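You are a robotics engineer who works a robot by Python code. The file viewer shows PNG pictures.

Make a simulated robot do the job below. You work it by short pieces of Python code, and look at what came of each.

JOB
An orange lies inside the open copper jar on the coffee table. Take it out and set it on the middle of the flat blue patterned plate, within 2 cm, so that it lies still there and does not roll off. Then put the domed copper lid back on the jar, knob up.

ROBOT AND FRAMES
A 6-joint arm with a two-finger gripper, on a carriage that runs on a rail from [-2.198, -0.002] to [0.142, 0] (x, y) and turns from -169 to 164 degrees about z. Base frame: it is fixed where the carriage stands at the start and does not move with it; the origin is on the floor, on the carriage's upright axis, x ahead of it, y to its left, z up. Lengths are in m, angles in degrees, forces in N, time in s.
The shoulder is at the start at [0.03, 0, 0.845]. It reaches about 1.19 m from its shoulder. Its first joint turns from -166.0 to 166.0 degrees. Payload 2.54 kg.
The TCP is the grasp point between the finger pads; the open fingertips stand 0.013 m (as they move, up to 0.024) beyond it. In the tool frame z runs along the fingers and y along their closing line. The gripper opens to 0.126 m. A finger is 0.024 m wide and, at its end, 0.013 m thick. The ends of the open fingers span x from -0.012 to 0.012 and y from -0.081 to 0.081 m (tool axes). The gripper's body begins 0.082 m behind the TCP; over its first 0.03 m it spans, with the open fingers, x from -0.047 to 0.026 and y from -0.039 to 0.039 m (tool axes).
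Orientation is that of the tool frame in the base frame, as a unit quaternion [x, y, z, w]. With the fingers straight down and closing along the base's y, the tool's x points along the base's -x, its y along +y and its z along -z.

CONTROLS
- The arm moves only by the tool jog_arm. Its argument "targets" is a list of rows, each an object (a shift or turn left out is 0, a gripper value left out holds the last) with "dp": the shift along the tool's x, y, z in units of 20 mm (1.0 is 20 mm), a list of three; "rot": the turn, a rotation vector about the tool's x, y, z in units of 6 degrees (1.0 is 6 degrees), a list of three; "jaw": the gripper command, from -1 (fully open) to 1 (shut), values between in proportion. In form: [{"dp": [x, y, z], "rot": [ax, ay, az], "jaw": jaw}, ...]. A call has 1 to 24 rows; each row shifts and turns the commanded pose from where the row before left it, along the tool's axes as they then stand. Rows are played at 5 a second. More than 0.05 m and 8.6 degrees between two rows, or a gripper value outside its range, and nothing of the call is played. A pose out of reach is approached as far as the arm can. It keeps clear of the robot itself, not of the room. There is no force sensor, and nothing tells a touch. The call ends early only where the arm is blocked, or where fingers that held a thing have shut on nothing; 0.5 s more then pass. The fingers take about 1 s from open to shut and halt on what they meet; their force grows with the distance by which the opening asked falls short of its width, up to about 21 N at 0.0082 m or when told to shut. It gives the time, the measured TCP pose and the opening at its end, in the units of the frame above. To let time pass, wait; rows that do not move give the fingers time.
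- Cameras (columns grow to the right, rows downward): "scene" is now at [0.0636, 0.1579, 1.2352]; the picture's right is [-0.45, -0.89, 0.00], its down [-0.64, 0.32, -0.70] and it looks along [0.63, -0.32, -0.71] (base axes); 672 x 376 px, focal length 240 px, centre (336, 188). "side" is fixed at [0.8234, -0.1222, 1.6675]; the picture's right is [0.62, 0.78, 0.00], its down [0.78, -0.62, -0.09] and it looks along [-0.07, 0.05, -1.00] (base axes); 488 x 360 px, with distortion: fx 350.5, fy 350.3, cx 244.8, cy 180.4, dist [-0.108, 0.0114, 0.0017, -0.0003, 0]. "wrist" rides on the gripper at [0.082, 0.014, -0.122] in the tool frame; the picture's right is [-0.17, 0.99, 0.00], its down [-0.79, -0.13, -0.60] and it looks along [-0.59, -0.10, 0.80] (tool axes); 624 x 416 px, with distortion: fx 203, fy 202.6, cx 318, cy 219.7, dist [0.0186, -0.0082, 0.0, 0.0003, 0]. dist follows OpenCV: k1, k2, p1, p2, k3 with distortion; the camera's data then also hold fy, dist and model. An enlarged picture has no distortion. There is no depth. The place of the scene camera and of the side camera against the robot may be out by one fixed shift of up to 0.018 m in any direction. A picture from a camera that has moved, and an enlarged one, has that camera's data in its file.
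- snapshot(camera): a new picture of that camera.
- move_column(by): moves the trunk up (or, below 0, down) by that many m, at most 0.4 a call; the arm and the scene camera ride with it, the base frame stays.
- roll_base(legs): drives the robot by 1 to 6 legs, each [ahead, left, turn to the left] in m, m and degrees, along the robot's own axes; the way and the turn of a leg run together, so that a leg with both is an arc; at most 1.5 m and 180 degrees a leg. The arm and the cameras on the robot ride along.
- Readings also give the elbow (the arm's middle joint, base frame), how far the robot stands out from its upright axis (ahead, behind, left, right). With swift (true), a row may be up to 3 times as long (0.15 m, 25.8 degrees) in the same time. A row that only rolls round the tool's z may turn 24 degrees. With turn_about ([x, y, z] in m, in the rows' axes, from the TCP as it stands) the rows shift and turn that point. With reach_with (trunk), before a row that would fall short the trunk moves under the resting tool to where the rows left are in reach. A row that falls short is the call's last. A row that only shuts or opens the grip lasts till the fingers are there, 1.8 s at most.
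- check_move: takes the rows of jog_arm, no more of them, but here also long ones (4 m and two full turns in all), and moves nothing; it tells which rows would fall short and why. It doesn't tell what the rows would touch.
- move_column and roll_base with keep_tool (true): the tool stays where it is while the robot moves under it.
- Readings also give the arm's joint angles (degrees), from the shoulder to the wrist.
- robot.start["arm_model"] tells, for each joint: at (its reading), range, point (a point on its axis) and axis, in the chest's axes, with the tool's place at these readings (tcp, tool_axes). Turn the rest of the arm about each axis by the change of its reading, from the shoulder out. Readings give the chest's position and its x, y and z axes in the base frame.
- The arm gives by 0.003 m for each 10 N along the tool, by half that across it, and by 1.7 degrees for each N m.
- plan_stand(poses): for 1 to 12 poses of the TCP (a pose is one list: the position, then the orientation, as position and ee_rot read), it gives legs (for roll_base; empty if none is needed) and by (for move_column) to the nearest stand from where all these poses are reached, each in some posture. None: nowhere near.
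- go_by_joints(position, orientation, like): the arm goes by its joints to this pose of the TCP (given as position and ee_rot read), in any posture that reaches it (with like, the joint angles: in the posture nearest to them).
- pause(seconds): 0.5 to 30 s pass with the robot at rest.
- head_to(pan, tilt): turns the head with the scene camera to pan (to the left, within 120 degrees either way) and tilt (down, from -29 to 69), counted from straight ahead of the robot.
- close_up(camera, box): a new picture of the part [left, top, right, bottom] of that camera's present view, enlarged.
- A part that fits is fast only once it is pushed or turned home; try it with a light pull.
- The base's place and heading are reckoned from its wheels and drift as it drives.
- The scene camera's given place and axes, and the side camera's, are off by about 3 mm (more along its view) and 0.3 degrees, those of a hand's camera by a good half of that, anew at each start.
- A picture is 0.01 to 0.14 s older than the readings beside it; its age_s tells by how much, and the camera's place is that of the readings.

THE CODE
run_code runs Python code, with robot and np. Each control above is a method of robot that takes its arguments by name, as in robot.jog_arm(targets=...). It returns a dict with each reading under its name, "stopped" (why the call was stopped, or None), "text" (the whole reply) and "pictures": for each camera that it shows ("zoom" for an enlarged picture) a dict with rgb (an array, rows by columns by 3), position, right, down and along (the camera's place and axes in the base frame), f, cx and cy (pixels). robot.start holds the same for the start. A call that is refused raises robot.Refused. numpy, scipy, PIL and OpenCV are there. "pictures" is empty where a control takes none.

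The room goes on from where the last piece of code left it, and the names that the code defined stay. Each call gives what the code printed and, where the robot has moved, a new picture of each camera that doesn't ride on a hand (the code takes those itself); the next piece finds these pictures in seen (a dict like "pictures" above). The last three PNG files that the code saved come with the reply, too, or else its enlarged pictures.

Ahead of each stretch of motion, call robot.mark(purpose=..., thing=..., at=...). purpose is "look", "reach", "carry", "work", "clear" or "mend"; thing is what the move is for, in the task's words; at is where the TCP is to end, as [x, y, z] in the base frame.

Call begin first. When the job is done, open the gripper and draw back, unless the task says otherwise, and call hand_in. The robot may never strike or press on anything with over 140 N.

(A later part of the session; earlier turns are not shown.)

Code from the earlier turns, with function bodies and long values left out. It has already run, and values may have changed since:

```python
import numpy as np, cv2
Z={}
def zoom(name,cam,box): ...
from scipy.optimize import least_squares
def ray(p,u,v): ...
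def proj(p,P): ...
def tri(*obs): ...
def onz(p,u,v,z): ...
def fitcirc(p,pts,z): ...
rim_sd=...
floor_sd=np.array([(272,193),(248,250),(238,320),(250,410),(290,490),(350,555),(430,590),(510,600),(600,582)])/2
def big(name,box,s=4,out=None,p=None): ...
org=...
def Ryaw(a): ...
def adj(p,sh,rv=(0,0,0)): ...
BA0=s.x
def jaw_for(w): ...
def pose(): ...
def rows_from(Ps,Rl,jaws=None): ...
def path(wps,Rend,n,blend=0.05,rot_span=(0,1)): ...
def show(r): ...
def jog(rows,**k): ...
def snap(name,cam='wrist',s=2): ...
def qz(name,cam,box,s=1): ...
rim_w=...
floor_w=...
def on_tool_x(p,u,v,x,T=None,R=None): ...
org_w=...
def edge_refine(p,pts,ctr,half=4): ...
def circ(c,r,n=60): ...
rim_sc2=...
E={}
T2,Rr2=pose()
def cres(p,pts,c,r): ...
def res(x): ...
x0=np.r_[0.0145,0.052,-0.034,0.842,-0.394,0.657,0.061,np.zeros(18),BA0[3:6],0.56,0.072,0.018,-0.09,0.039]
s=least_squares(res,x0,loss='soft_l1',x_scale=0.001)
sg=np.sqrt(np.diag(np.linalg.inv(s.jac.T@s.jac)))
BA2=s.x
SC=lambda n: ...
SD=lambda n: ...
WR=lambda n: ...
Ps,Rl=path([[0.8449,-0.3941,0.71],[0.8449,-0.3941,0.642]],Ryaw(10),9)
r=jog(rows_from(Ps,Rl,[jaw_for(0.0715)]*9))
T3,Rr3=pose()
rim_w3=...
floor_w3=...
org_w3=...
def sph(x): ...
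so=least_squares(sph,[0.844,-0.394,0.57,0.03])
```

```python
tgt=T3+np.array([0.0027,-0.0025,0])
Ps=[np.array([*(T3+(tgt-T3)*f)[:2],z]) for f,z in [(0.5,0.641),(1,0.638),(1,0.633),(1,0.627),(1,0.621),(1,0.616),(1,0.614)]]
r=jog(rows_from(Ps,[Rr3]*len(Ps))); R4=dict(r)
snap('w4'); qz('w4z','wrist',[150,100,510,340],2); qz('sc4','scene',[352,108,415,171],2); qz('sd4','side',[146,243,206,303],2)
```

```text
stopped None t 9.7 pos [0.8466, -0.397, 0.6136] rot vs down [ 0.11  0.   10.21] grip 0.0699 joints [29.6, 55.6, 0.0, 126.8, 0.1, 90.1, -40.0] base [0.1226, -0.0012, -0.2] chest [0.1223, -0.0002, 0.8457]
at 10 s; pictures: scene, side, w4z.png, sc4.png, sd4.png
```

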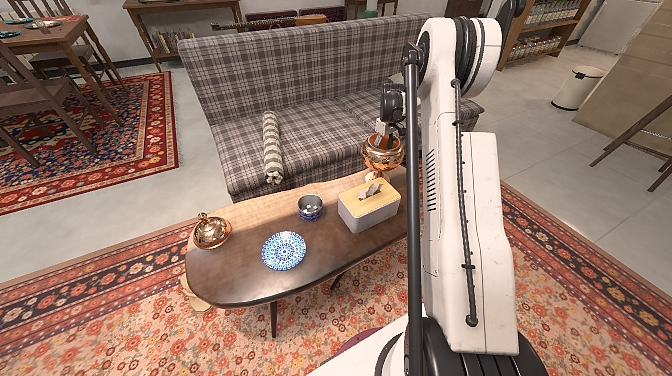

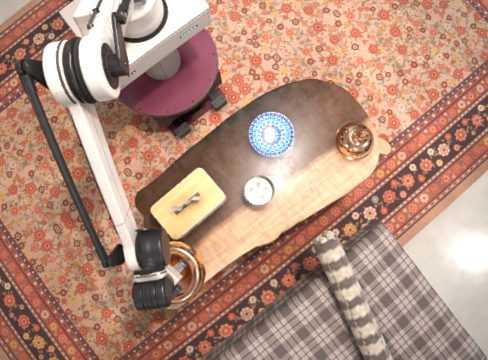

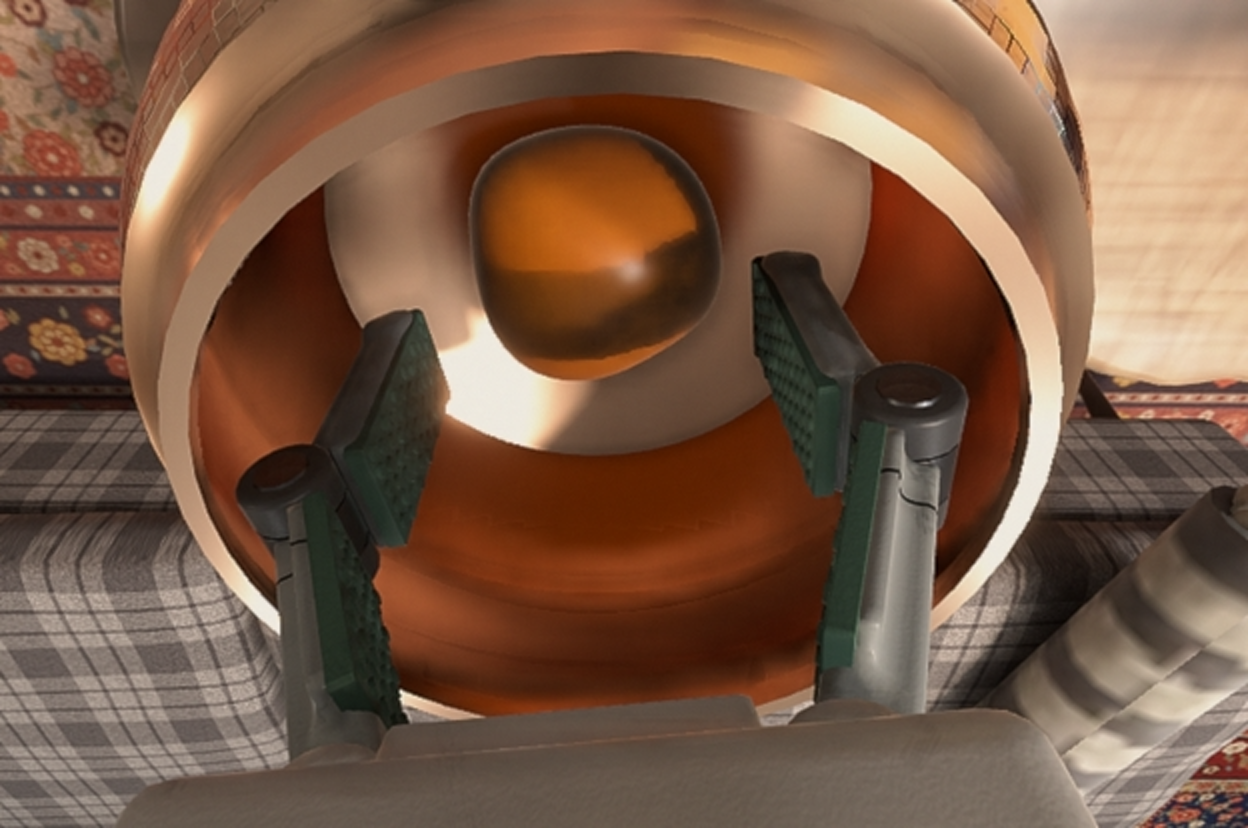

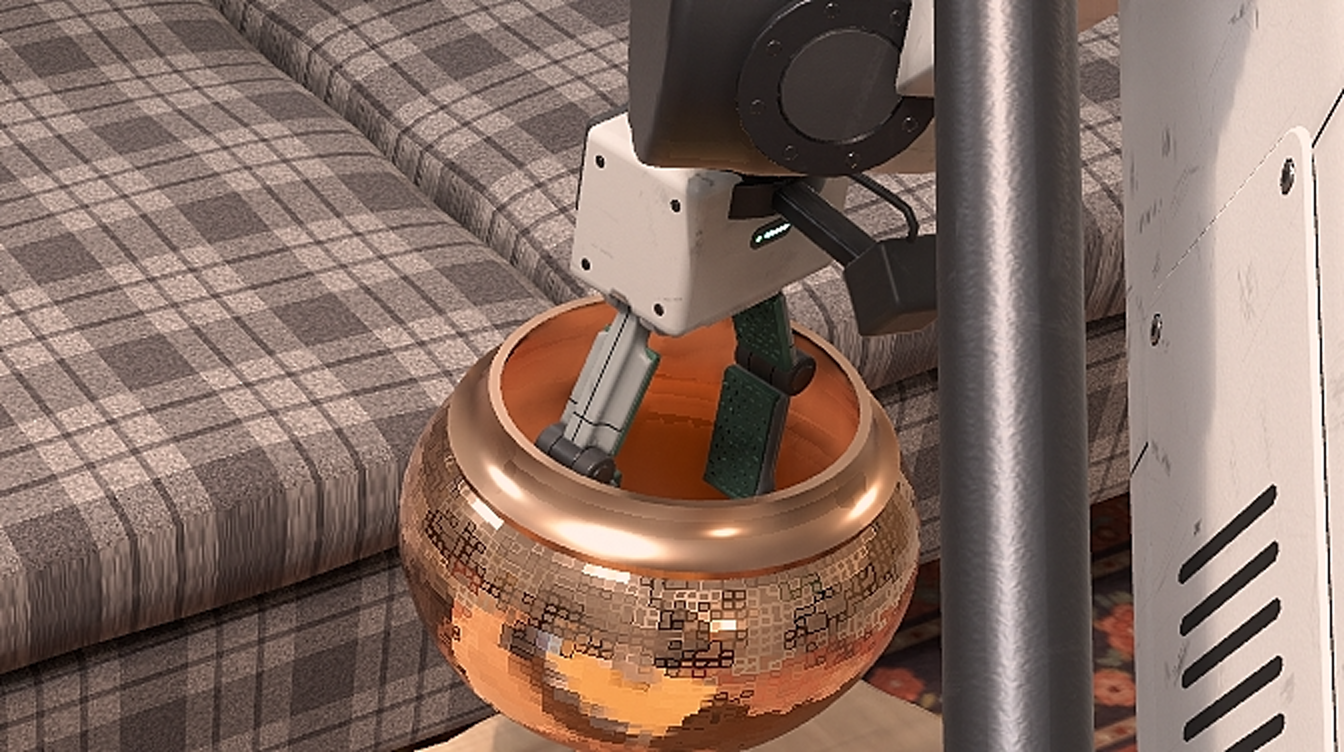

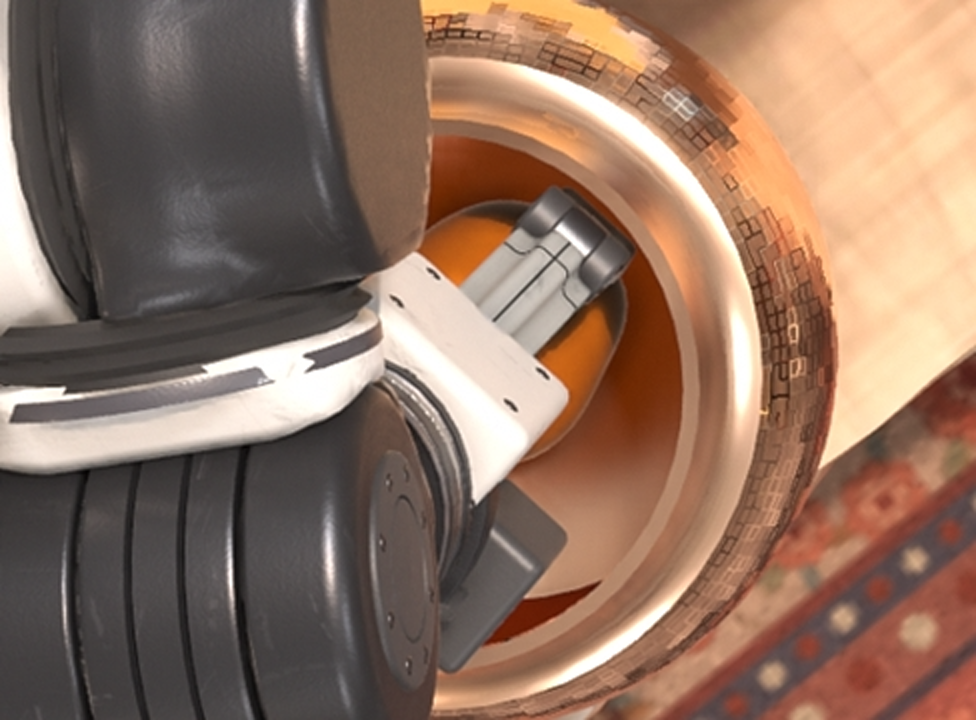

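```python
T4,Rr4=pose(); print('cam in tool',Rr4.inv().apply(Z['w4']['position']-T4))
org_w4=np.array([(468,225),(474,182),(498,150),(540,130),(590,124),(640,134),(682,160),(710,200),(722,250),(714,300),(688,338),(645,360),(605,377),(570,381),(530,367),(497,330),(477,285)])/2
for nm,uv,x in [('kn+',(909,389),0.0126),('kn-',(283,470),0.0126),('tip+ in',(752,260),0.011),('tip- in',(421,311),0.011)]:
    print(nm,on_tool_x(WR('w4z'),uv[0]/2,uv[1]/2,x))
for z in [0.555,0.565,0.575]:
    Pw=np.array([onz(WR('w4z'),u,v,z) for u,v in org_w4]); Pt=Rr4.inv().apply(Pw-T4); print(z,Pt.min(0),Pt.max(0),np.ptp(Pt,axis=0))
def sphfit(views,x0):
    f=lambda x:np.array([np.linalg.norm(np.cross(x[:3]-ray(p,u,v)[0],ray(p,u,v)[1]))-x[3] for p,o in views for u,v in o])
    so=least_squares(f,x0); return so.x,np.abs(so.fun).max()
print(sphfit([(WR('w2_jar'),org_w),(WR('w3z'),org_w3),(WR('w4z'),org_w4),(SD('sd_jar2'),org)],[0.844,-0.394,0.57,0.03]))
print('screws',tri((SC('sc4'),658/2,310/2),(SD('sd4'),433/2,273/2)),T4+Rr4.apply([BA2[30],BA2[32],BA2[31]]))
```

```text
cam in tool [ 0.082   0.0146 -0.1224]
kn+ [ 0.0126  0.0492 -0.0385]
kn- [ 0.0126 -0.0476 -0.0379]
tip+ in [0.011  0.0365 0.0139]
tip- in [ 0.011  -0.0351  0.0139]
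0.555 [-0.0427 -0.0325  0.0585] [0.0326 0.0365 0.0587] [0.0753 0.0689 0.0001]
0.565 [-0.036  -0.03    0.0485] [0.0351 0.0351 0.0487] [0.0712 0.0651 0.0001]
0.575 [-0.0294 -0.0275  0.0385] [0.0376 0.0338 0.0387] [0.067  0.0613 0.0001]
(array([ 0.8441, -0.3962,  0.5635,  0.0331]), np.float64(0.003194017540642892))
screws (array([ 0.8233, -0.3614,  0.7142]), [0.0003, 0.0003]) [ 0.8231 -0.3626  0.7127]
at 10 s; pictures: none, as the robot has not moved
```

```python
tgt=T4+Rr4.apply([0.001,0.0013,0])
Ps=[np.array([*(T4+(tgt-T4)*f)[:2],z]) for f,z in [(0.6,0.611),(1,0.605),(1,0.597),(1,0.589),(1,0.582),(1,0.577),(1,0.574)]]
r=jog(rows_from(Ps,[Rr4]*len(Ps))); R5=dict(r)
qz('w5z','wrist',[150,100,510,340],2)
if r['stopped'] is None and abs(r['position'][2]-0.574)<0.003:
    r=jog([{'jaw':jaw_for(0.05)},{}]); R6=dict(r)
qz('w6z','wrist',[150,100,510,340],2); qz('sc6','scene',[352,108,415,171],2)
```

```text
stopped None t 11.4 pos [0.8463, -0.394, 0.5752] rot vs down [ 0.11  0.   10.21] grip 0.0699 joints [29.5, 58.7, 0.0, 130.2, 0.1, 90.0, -39.9] base [0.1226, -0.0012, -0.2] chest [0.1223, -0.0002, 0.8457]
stopped None t 12.6 pos [0.8463, -0.394, 0.5753] rot vs down [ 0.11  0.   10.21] grip 0.0555 joints [29.5, 58.7, 0.0, 130.2, 0.1, 90.1, -39.9] base [0.1226, -0.0012, -0.2] chest [0.1223, -0.0002, 0.8457]
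at 13 s; pictures: scene, side, w5z.png, w6z.png, sc6.png
```

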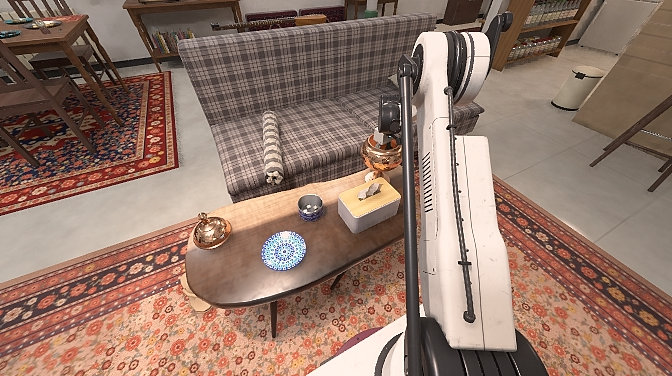

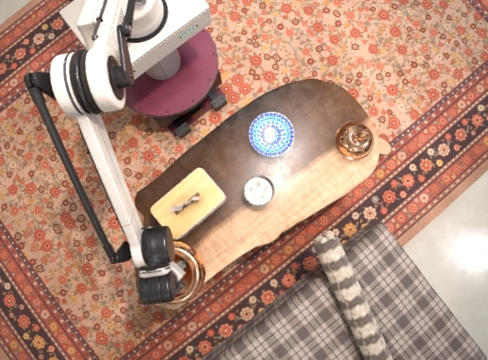

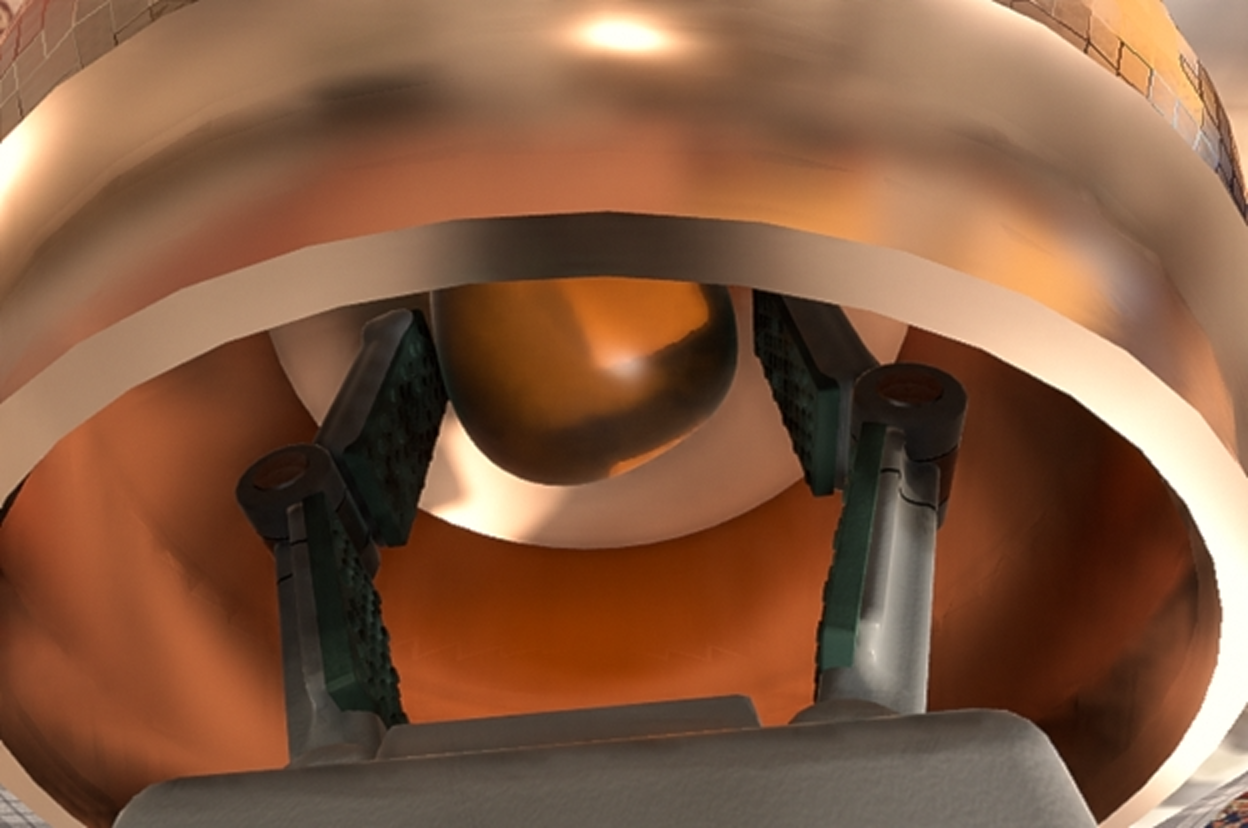

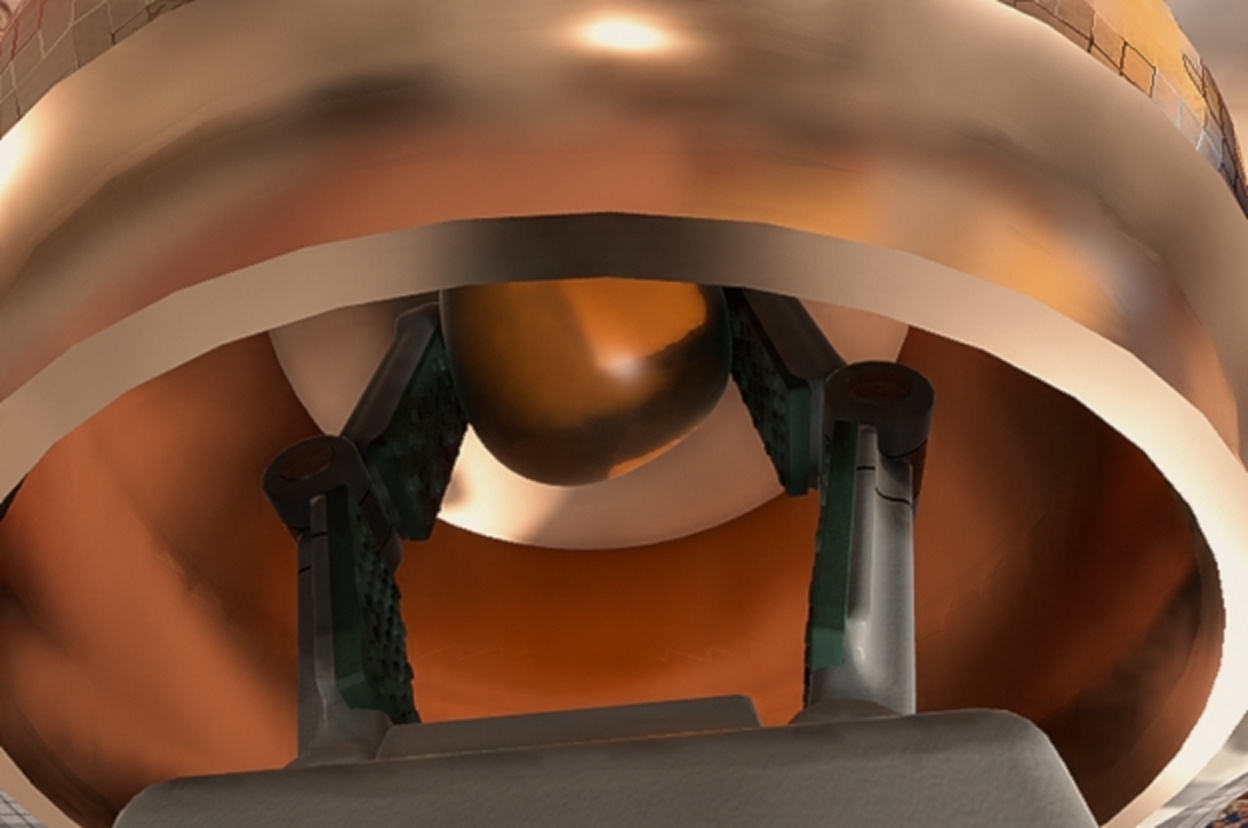

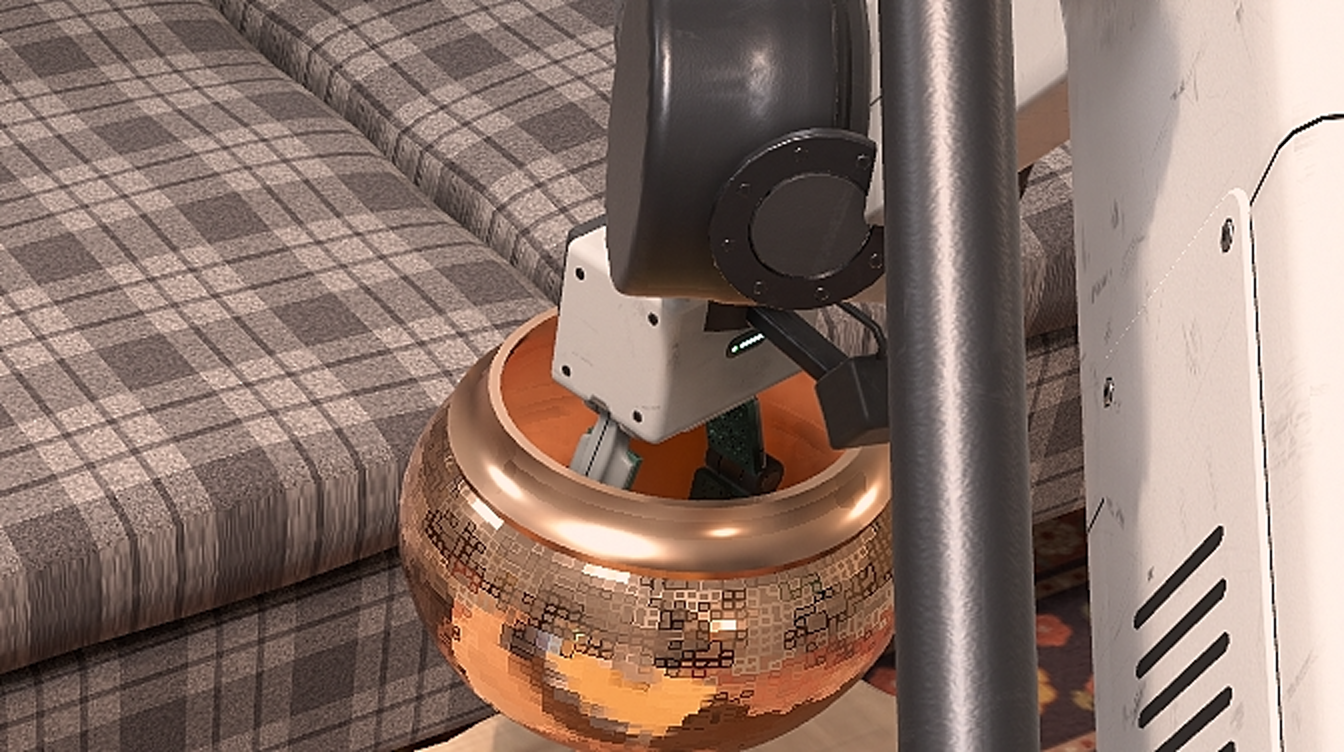

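```python
robot.mark(purpose='carry',thing='orange',at=[0.679,0.128,0.483])
T6,Rr6=pose()
Ps,Rl=path([T6+[-0.0005,-0.0008,0.02],[T6[0]-0.0005,T6[1]-0.0008,0.735]],Rr6,14)
r=jog(rows_from(Ps,Rl)); R7=dict(r)
qz('w7z','wrist',[190,70,460,290],2); qz('sc7','scene',[352,100,415,163],2); qz('sd7','side',[146,243,206,303],2)
```

```text
stopped None t 15.8 pos [0.8466, -0.3954, 0.7357] rot vs down [ 0.11  0.   10.21] grip 0.0555 joints [29.5, 46.8, 0.0, 115.9, 0.1, 90.0, -40.0] base [0.1226, -0.0012, -0.2] chest [0.1223, -0.0002, 0.8457]
at 16 s; pictures: scene, side, w7z.png, sc7.png, sd7.png
```

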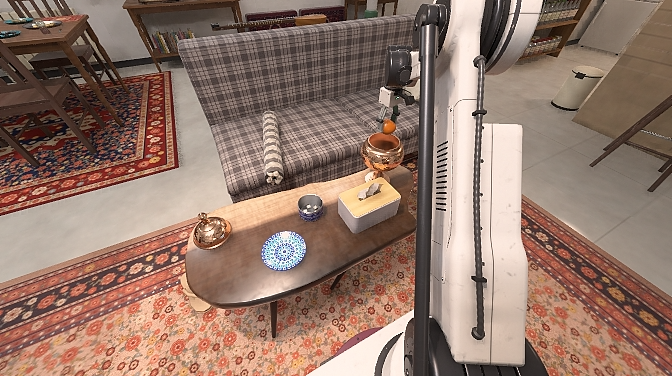

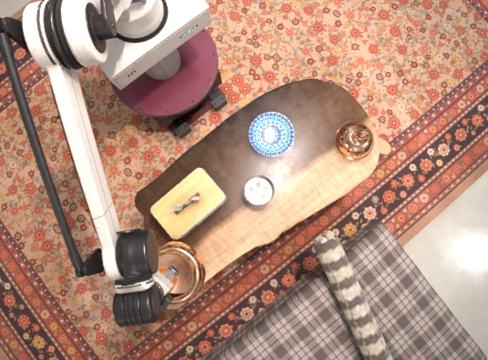

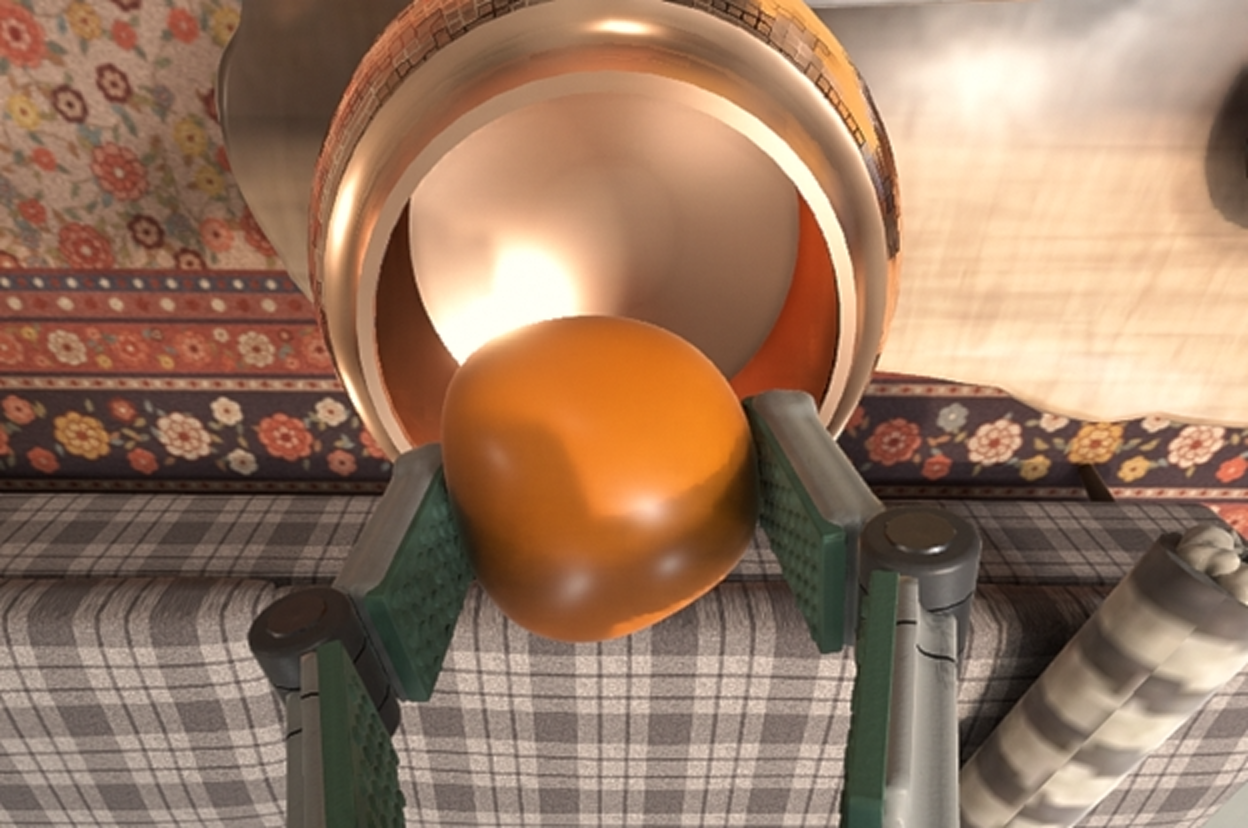

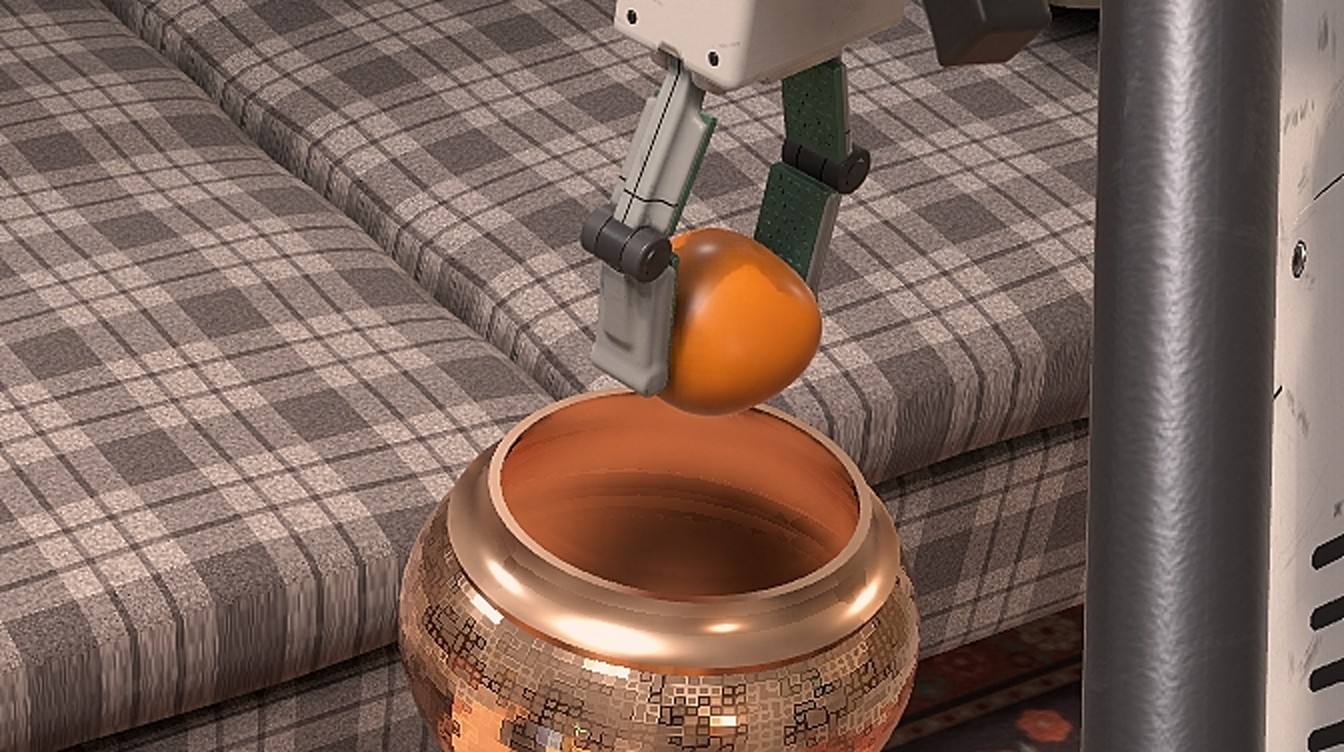

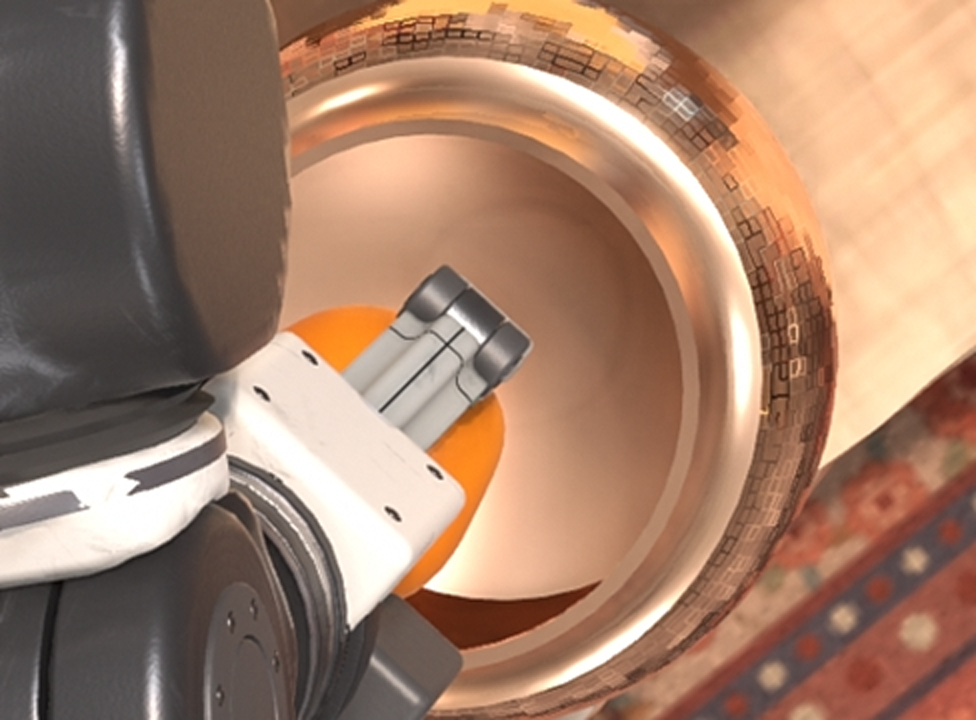

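```python
T7,Rr7=pose()
org_w7=np.array([(442,430),(452,380),(485,343),(535,323),(595,315),(650,324),(700,352),(735,390),(757,470),(752,535),(720,582),(670,614),(620,636),(580,642),(535,632),(495,605),(470,555)])/2
org_s7=np.array([(672,238),(712,228),(755,241),(795,272),(816,300),(822,328),(812,360),(785,388),(750,408),(715,416),(685,411),(660,397)])/2
c,e=sphfit([(WR('w7z'),org_w7),(SC('sc7'),org_s7)],[*T7,0.03]); print(c,e,'in tool',Rr7.inv().apply(c[:3]-T7))
qz('sc7_plate','scene',[252,219,315,282],2); qz('sc7_lid','scene',[180,198,243,261],2); qz('sd7_lid','side',[325,110,385,170],2)
```

```text
[ 0.8444 -0.3977  0.7238  0.0315] 0.003987974094077029 in tool [ 0.0026 -0.0019  0.0119]
at 16 s; pictures: sc7_plate.png, sc7_lid.png, sd7_lid.png
```

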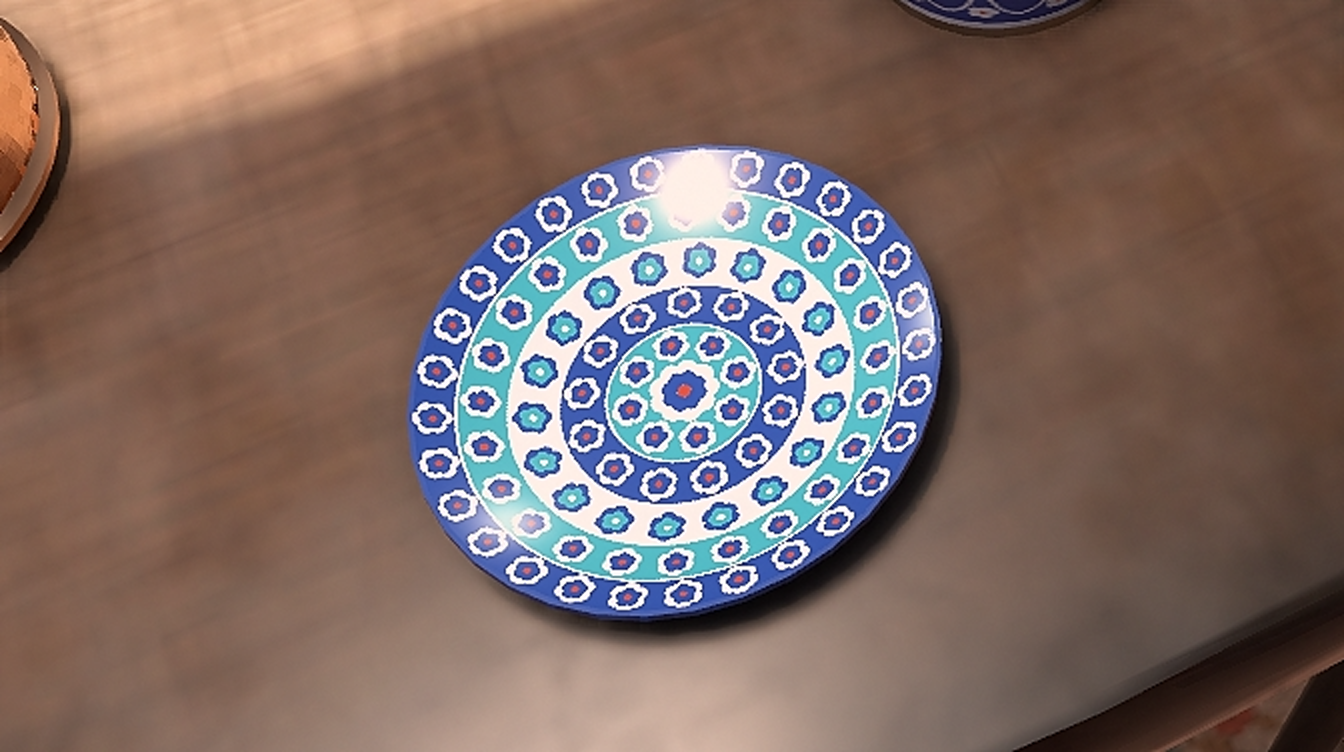

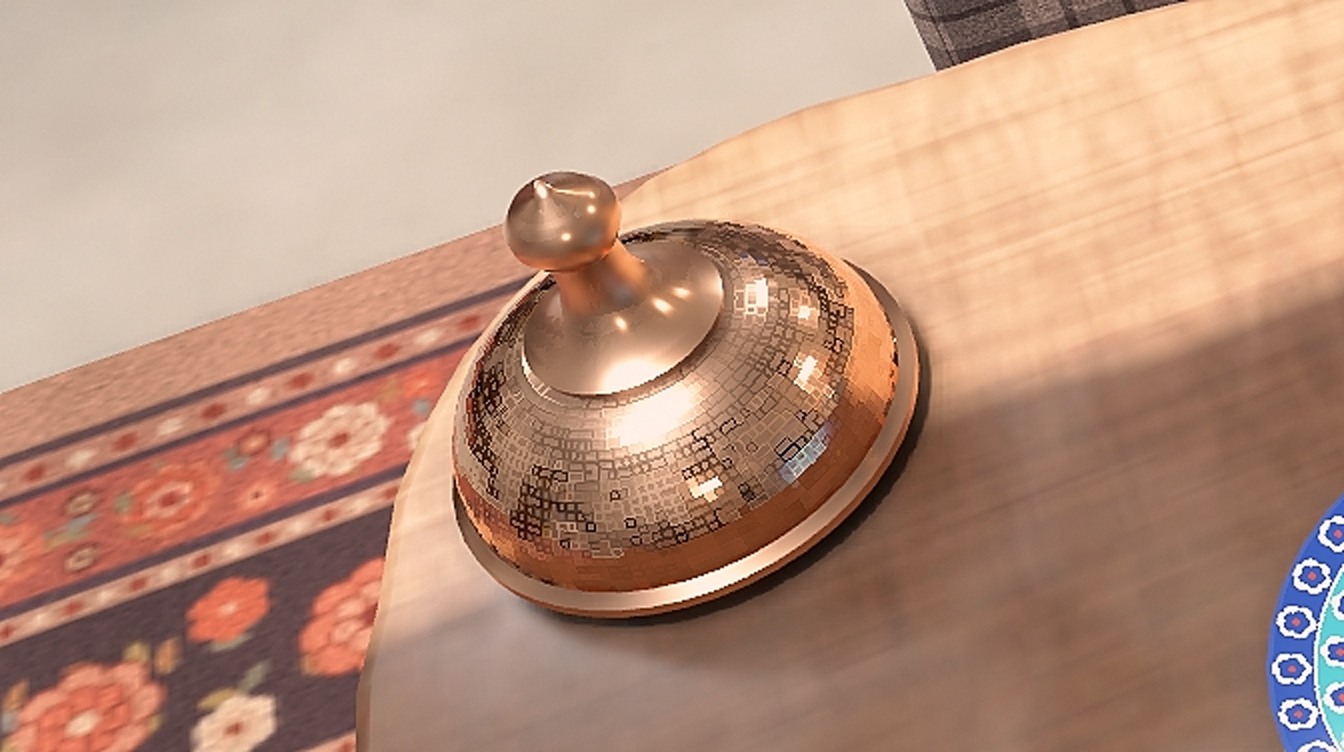

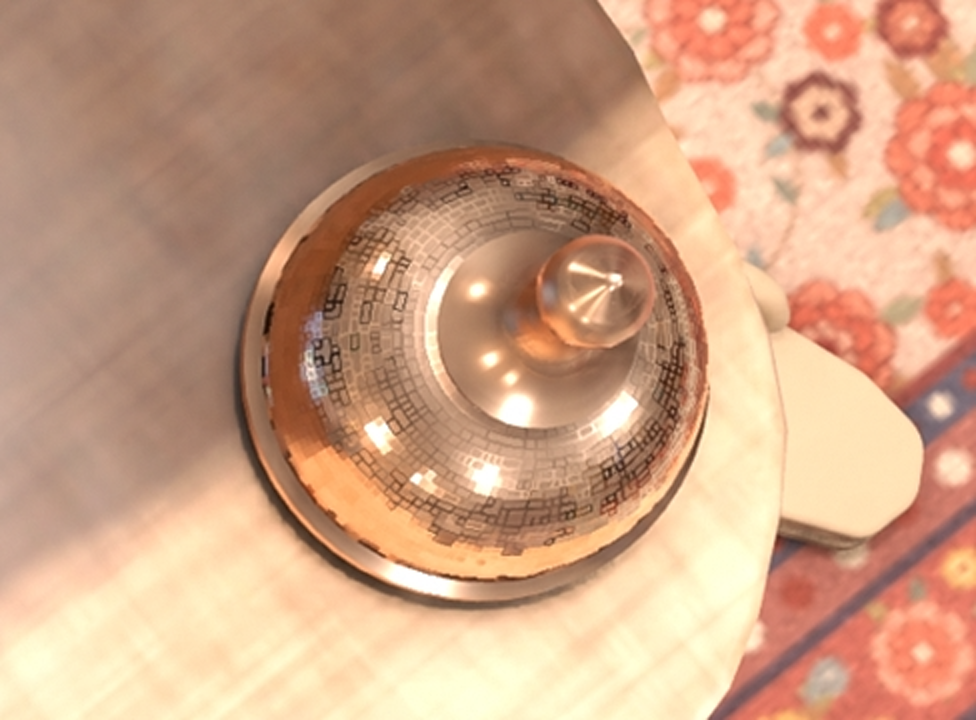

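```python
print('plate',tri((SC('sc7_plate'),683/2,391/2),(SD('sd_plate'),239,186)),tri((SC('sc7_plate'),683/2,391/2),(SD('sd_plate'),239,186),(WR('w1_plate'),324,144.5)))
print('knob tip',tri((SC('sc7_lid'),540/2,182/2),(SD('sd7_lid'),615/2,278/2)),'knob ball',tri((SC('sc7_lid'),563/2,221/2),(SD('sd7_lid'),597/2,292/2)))
lid_sc=np.array([(453,490),(463,535),(500,580),(560,606),(630,612),(710,597),(790,557),(860,492),(905,425),(918,360),(900,305),(850,262)])/2
lid_sd=np.array([(400,150),(330,187),(270,255),(244,350),(254,440),(300,520),(380,580),(470,601),(560,585),(640,535)])/2
for z in [0.435,0.44,0.445,0.45,0.455]: print(z,fitcirc(SC('sc7_lid'),lid_sc,z),fitcirc(SD('sd7_lid'),lid_sd,z))
Ps,Rl=path([[0.80,-0.25,0.735],[0.681,0.130,0.63],[0.681,0.130,0.52]],Ryaw(10),23,blend=0.08)
rows=rows_from(Ps,Rl); print(max(np.linalg.norm(r_['dp']) for r_ in rows)*0.02, robot.check_move(targets=rows)['text'])
r=jog(rows); R8=dict(r)
qz('w8z','wrist',[190,40,460,290],2); qz('sc8','scene',[245,200,320,275],2); qz('sd8','side',[235,95,310,170],2)
```

```text
plate (array([0.6779, 0.127 , 0.4415]), [0.0007, 0.0007]) (array([0.6787, 0.128 , 0.4421]), [0.0021, 0.0007, 0.0027])
knob tip (array([0.8774, 0.3467, 0.5685]), [0.0007, 0.0007]) knob ball (array([0.8781, 0.3477, 0.5498]), [0.0012, 0.0012])
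0.435 (array([0.887 , 0.3492, 0.0714]), np.float64(0.001)) (array([0.8783, 0.3518, 0.071 ]), np.float64(0.0007))
0.44 (array([0.8827, 0.348 , 0.071 ]), np.float64(0.001)) (array([0.8781, 0.3499, 0.0707]), np.float64(0.0007))
0.445 (array([0.8783, 0.3468, 0.0705]), np.float64(0.001)) (array([0.8779, 0.348 , 0.0704]), np.float64(0.0007))
0.45 (array([0.8739, 0.3457, 0.0701]), np.float64(0.001)) (array([0.8777, 0.3461, 0.0701]), np.float64(0.0007))
0.455 (array([0.8696, 0.3445, 0.0696]), np.float64(0.001)) (array([0.8775, 0.3442, 0.0698]), np.float64(0.0007))
0.037996071772758995 every row is in reach
stopped None t 20.9 pos [0.6813, 0.1294, 0.5167] rot vs down [-0.34 -0.11 10.21] grip 0.0555 joints [-14.0, 47.1, 0.0, 163.6, -0.3, 89.9, 3.7] base [0.1226, -0.0012, -0.2] chest [0.1223, -0.0002, 0.8457]
at 21 s; pictures: scene, side, w8z.png, sc8.png, sd8.png
```

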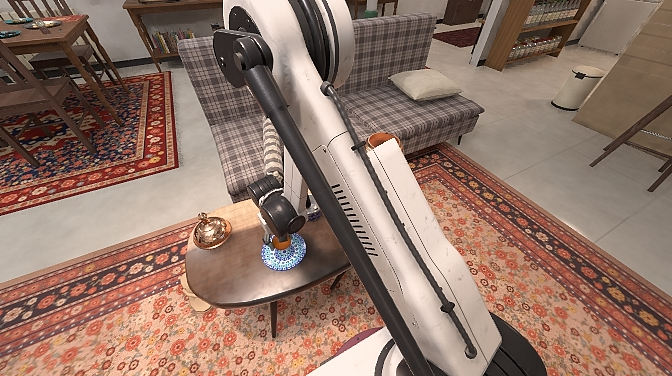

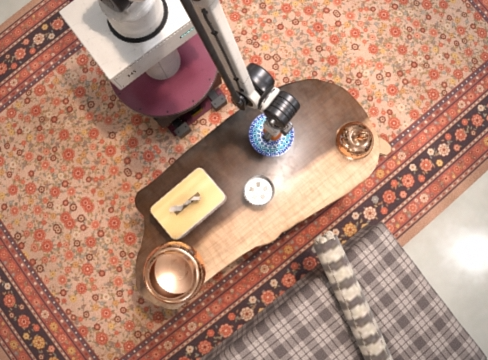

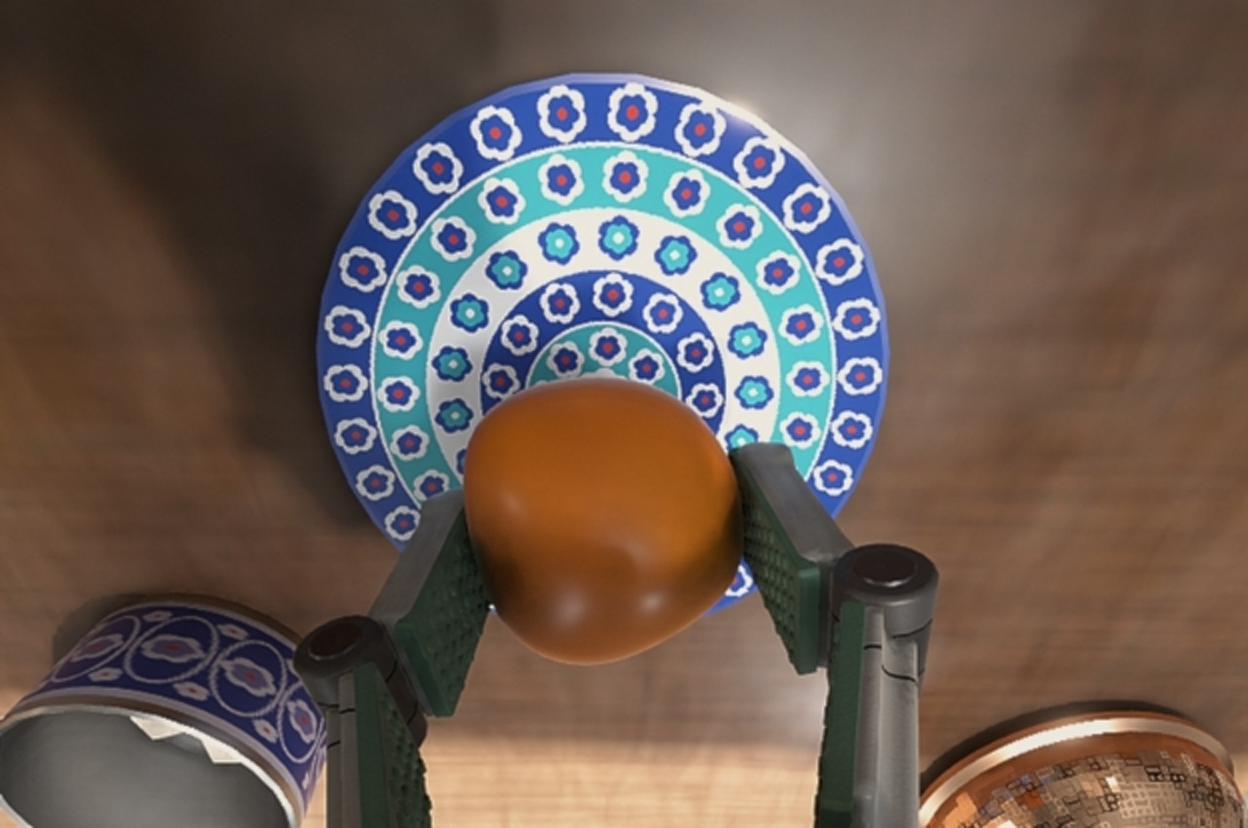

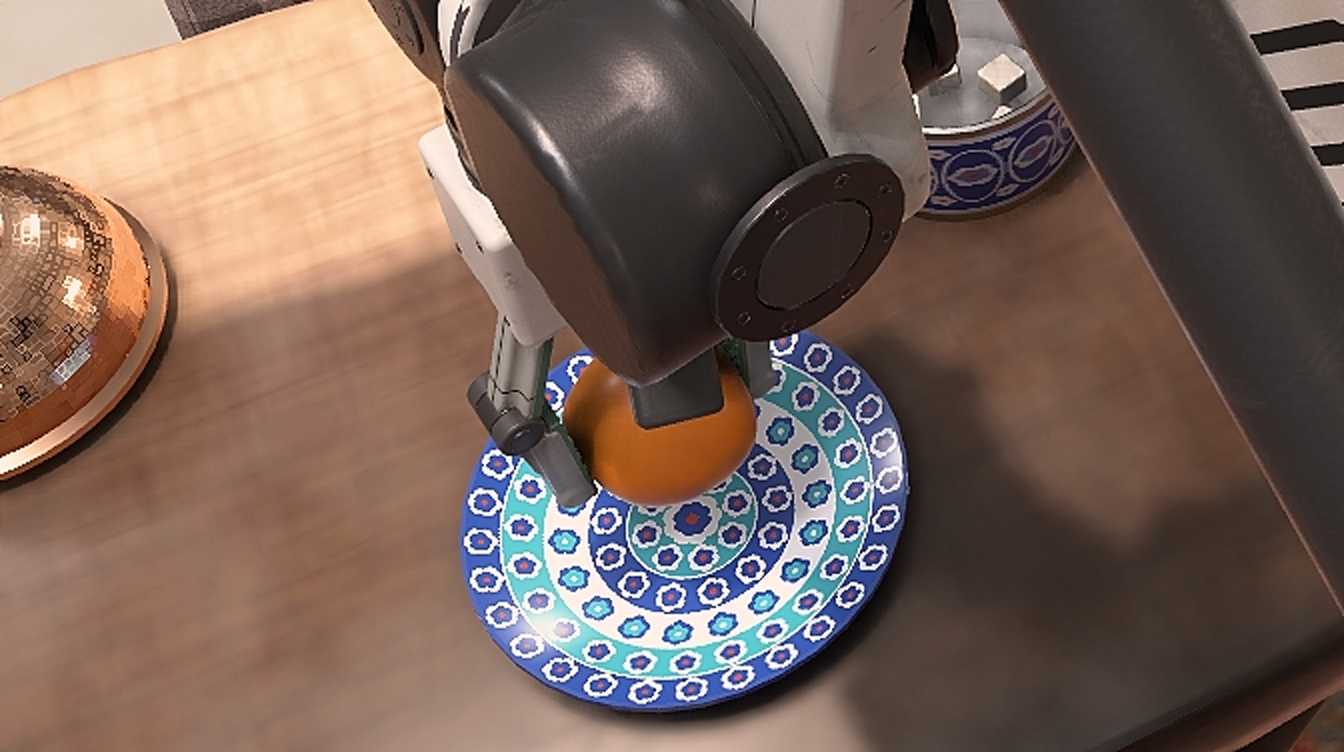

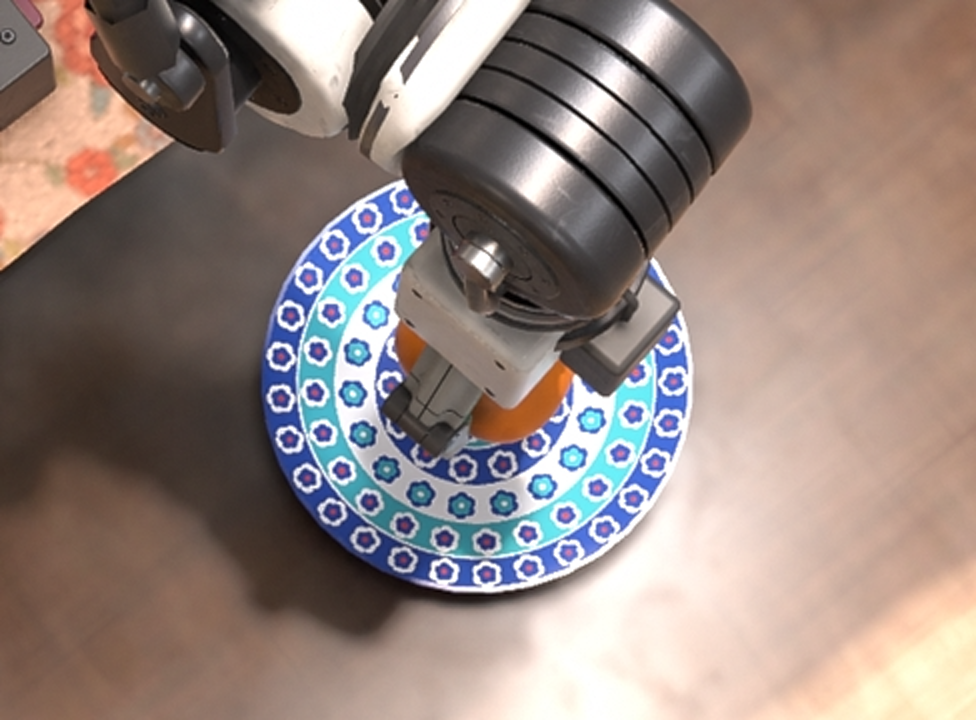

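```python
T8,Rr8=pose(); print('cam in tool',Rr8.inv().apply(Z['w8z']['position']-T8))
ring_w=np.array([(455,415),(452,364),(469,313),(507,270),(559,243),(618,238),(675,255),(720,291),(746,340),(752,392)])/2
ring_sd=np.array([(376,315),(357,352),(351,393),(362,434),(386,469),(421,493),(461,505),(504,503),(542,486),(573,457),(591,419)])/2
ring_sc=np.array([(565,541),(573,578),(597,608),(635,626),(678,631),(723,623),(763,601),(795,570),(815,533),(817,494),(805,459),(779,431)])/2
for z in [0.435,0.44,0.445,0.45]: print(z,fitcirc(WR('w8z'),ring_w,z),fitcirc(SD('sd8'),ring_sd,z),fitcirc(SC('sc8'),ring_sc,z))
print('centre',tri((SC('sc8'),693/2,519/2),(SD('sd_plate'),239,186)))
print('knuckles',on_tool_x(WR('w8z'),884/2,568/2,0.0126),on_tool_x(WR('w8z'),336/2,640/2,0.0126))
# convex shape of the orange from its outlines (support function, spherical harmonics to order 4)
dz=T7-T6
views=[(WR('w2_jar'),org_w,np.array([0.8441,-0.395,0.5635])),(WR('w3z'),org_w3,np.array([0.8441,-0.397,0.5635])),(SD('sd_jar2'),org,np.array([0.8441,-0.3955,0.5635])),(WR('w7z'),org_w7,np.array([0.8441,-0.3962,0.5635])+dz),(SC('sc7'),org_s7,np.array([0.8441,-0.3955,0.5635])+dz)]
N=[];H=[]
for p,o,c in views:
    ds=[ray(p,u,v)[1] for u,v in o]; O=p['position']
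    for i in range(1,len(ds)-1):
        n=np.cross(ds[i],ds[i+1]-ds[i-1]); n/=np.linalg.norm(n); h=n@(O-c)
        if h<0:n,h=-n,-h
        N.append(n);H.append(h)
N=np.array(N);H=np.array(H)
for i in np.argsort(N[:,2])[:10]: print(N[i],round(H[i],4))
Ps,Rl=path([[0.681,0.129,0.480]],Rr8,8); print(robot.check_move(targets=rows_from(Ps,Rl))['text'])
```

```text
cam in tool [ 0.0836  0.0131 -0.1222]
0.435 (array([0.6796, 0.1269, 0.0465]), np.float64(0.0002)) (array([0.6773, 0.1285, 0.0458]), np.float64(0.0004)) (array([0.6824, 0.1257, 0.0458]), np.float64(0.0008))
0.44 (array([0.6776, 0.1269, 0.0454]), np.float64(0.0002)) (array([0.6779, 0.1275, 0.0457]), np.float64(0.0004)) (array([0.6794, 0.126 , 0.0455]), np.float64(0.0008))
0.445 (array([0.6757, 0.1269, 0.0442]), np.float64(0.0002)) (array([0.6785, 0.1265, 0.0455]), np.float64(0.0004)) (array([0.6763, 0.1262, 0.0452]), np.float64(0.0008))
0.45 (array([0.6738, 0.1269, 0.0431]), np.float64(0.0002)) (array([0.6792, 0.1255, 0.0453]), np.float64(0.0004)) (array([0.6732, 0.1264, 0.0449]), np.float64(0.0008))
centre (array([0.6777, 0.1268, 0.4412]), [0.001, 0.001])
knuckles [ 0.0126  0.0448 -0.0346] [ 0.0126 -0.0465 -0.0341]
[-0.5116  0.2114 -0.8328] 0.0306
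[-0.2682  0.4907 -0.829 ] 0.0302
[-0.6752 -0.0681 -0.7344] 0.0307
[-0.7565 -0.2998 -0.5812] 0.0315
[-0.9455 -0.0015 -0.3256] 0.0307
[-0.9194 -0.2444 -0.3083] 0.0312
[-0.7702 -0.5584 -0.3082] 0.0338
[-0.9034  0.308  -0.2982] 0.0308
[-0.9718  0.0314 -0.2337] 0.0317
[-0.8043 -0.5484 -0.229 ] 0.0329
would fall short: row 7 (row 7: joint 3 at its end (1 is at the shoulder); short by 0.006 m and 0.0 degrees; the last pose is in reach with the trunk moved by -0.05 m; with reach_with the robot looks for a place from which the rows are in reach)
at 21 s; pictures: scene, side
```

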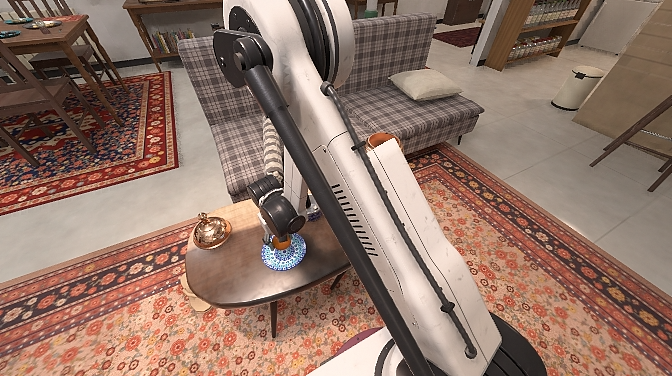

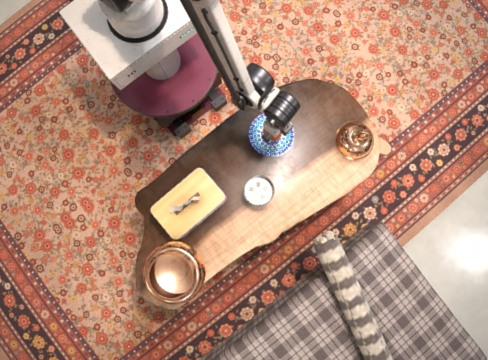

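```python
r=robot.move_column(by=-0.022); show(r); R9=dict(r)
qz('w9z','wrist',[190,40,460,290],2); qz('sc9','scene',[250,210,313,273],2)
T9,Rr9=pose()
Ps=[np.array([T9[0]-0.0007*f,T9[1]-0.0007*f,T9[2]+(0.4815-T9[2])*f]) for f in [0.25,0.5,0.68,0.82,0.92,1.0]]
rows=rows_from(Ps,[Rr9]*6); print(robot.check_move(targets=rows)['text'])
r=jog(rows); R10=dict(r)
qz('w10z','wrist',[190,40,460,290],2); qz('sc10','scene',[250,210,313,273],2)
```

```text
stopped None t 21.8 pos [0.6817, 0.1295, 0.4961] rot vs down [-0.34 -0.11 10.21] grip 0.0555 joints [-14.1, 46.8, 0.0, 163.4, -0.3, 89.9, 3.7] base [0.1226, -0.0012, -0.2] chest [0.1217, -0.0003, 0.8205]
every row is in reach
stopped None t 23.2 pos [0.6812, 0.1289, 0.4817] rot vs down [-0.23 -0.11 10.21] grip 0.0555 joints [-13.9, 48.6, 0.0, 165.0, -0.3, 89.9, 3.6] base [0.1226, -0.0012, -0.2] chest [0.1217, -0.0003, 0.8207]
at 23 s; pictures: scene, side, sc9.png, w10z.png, sc10.png
```

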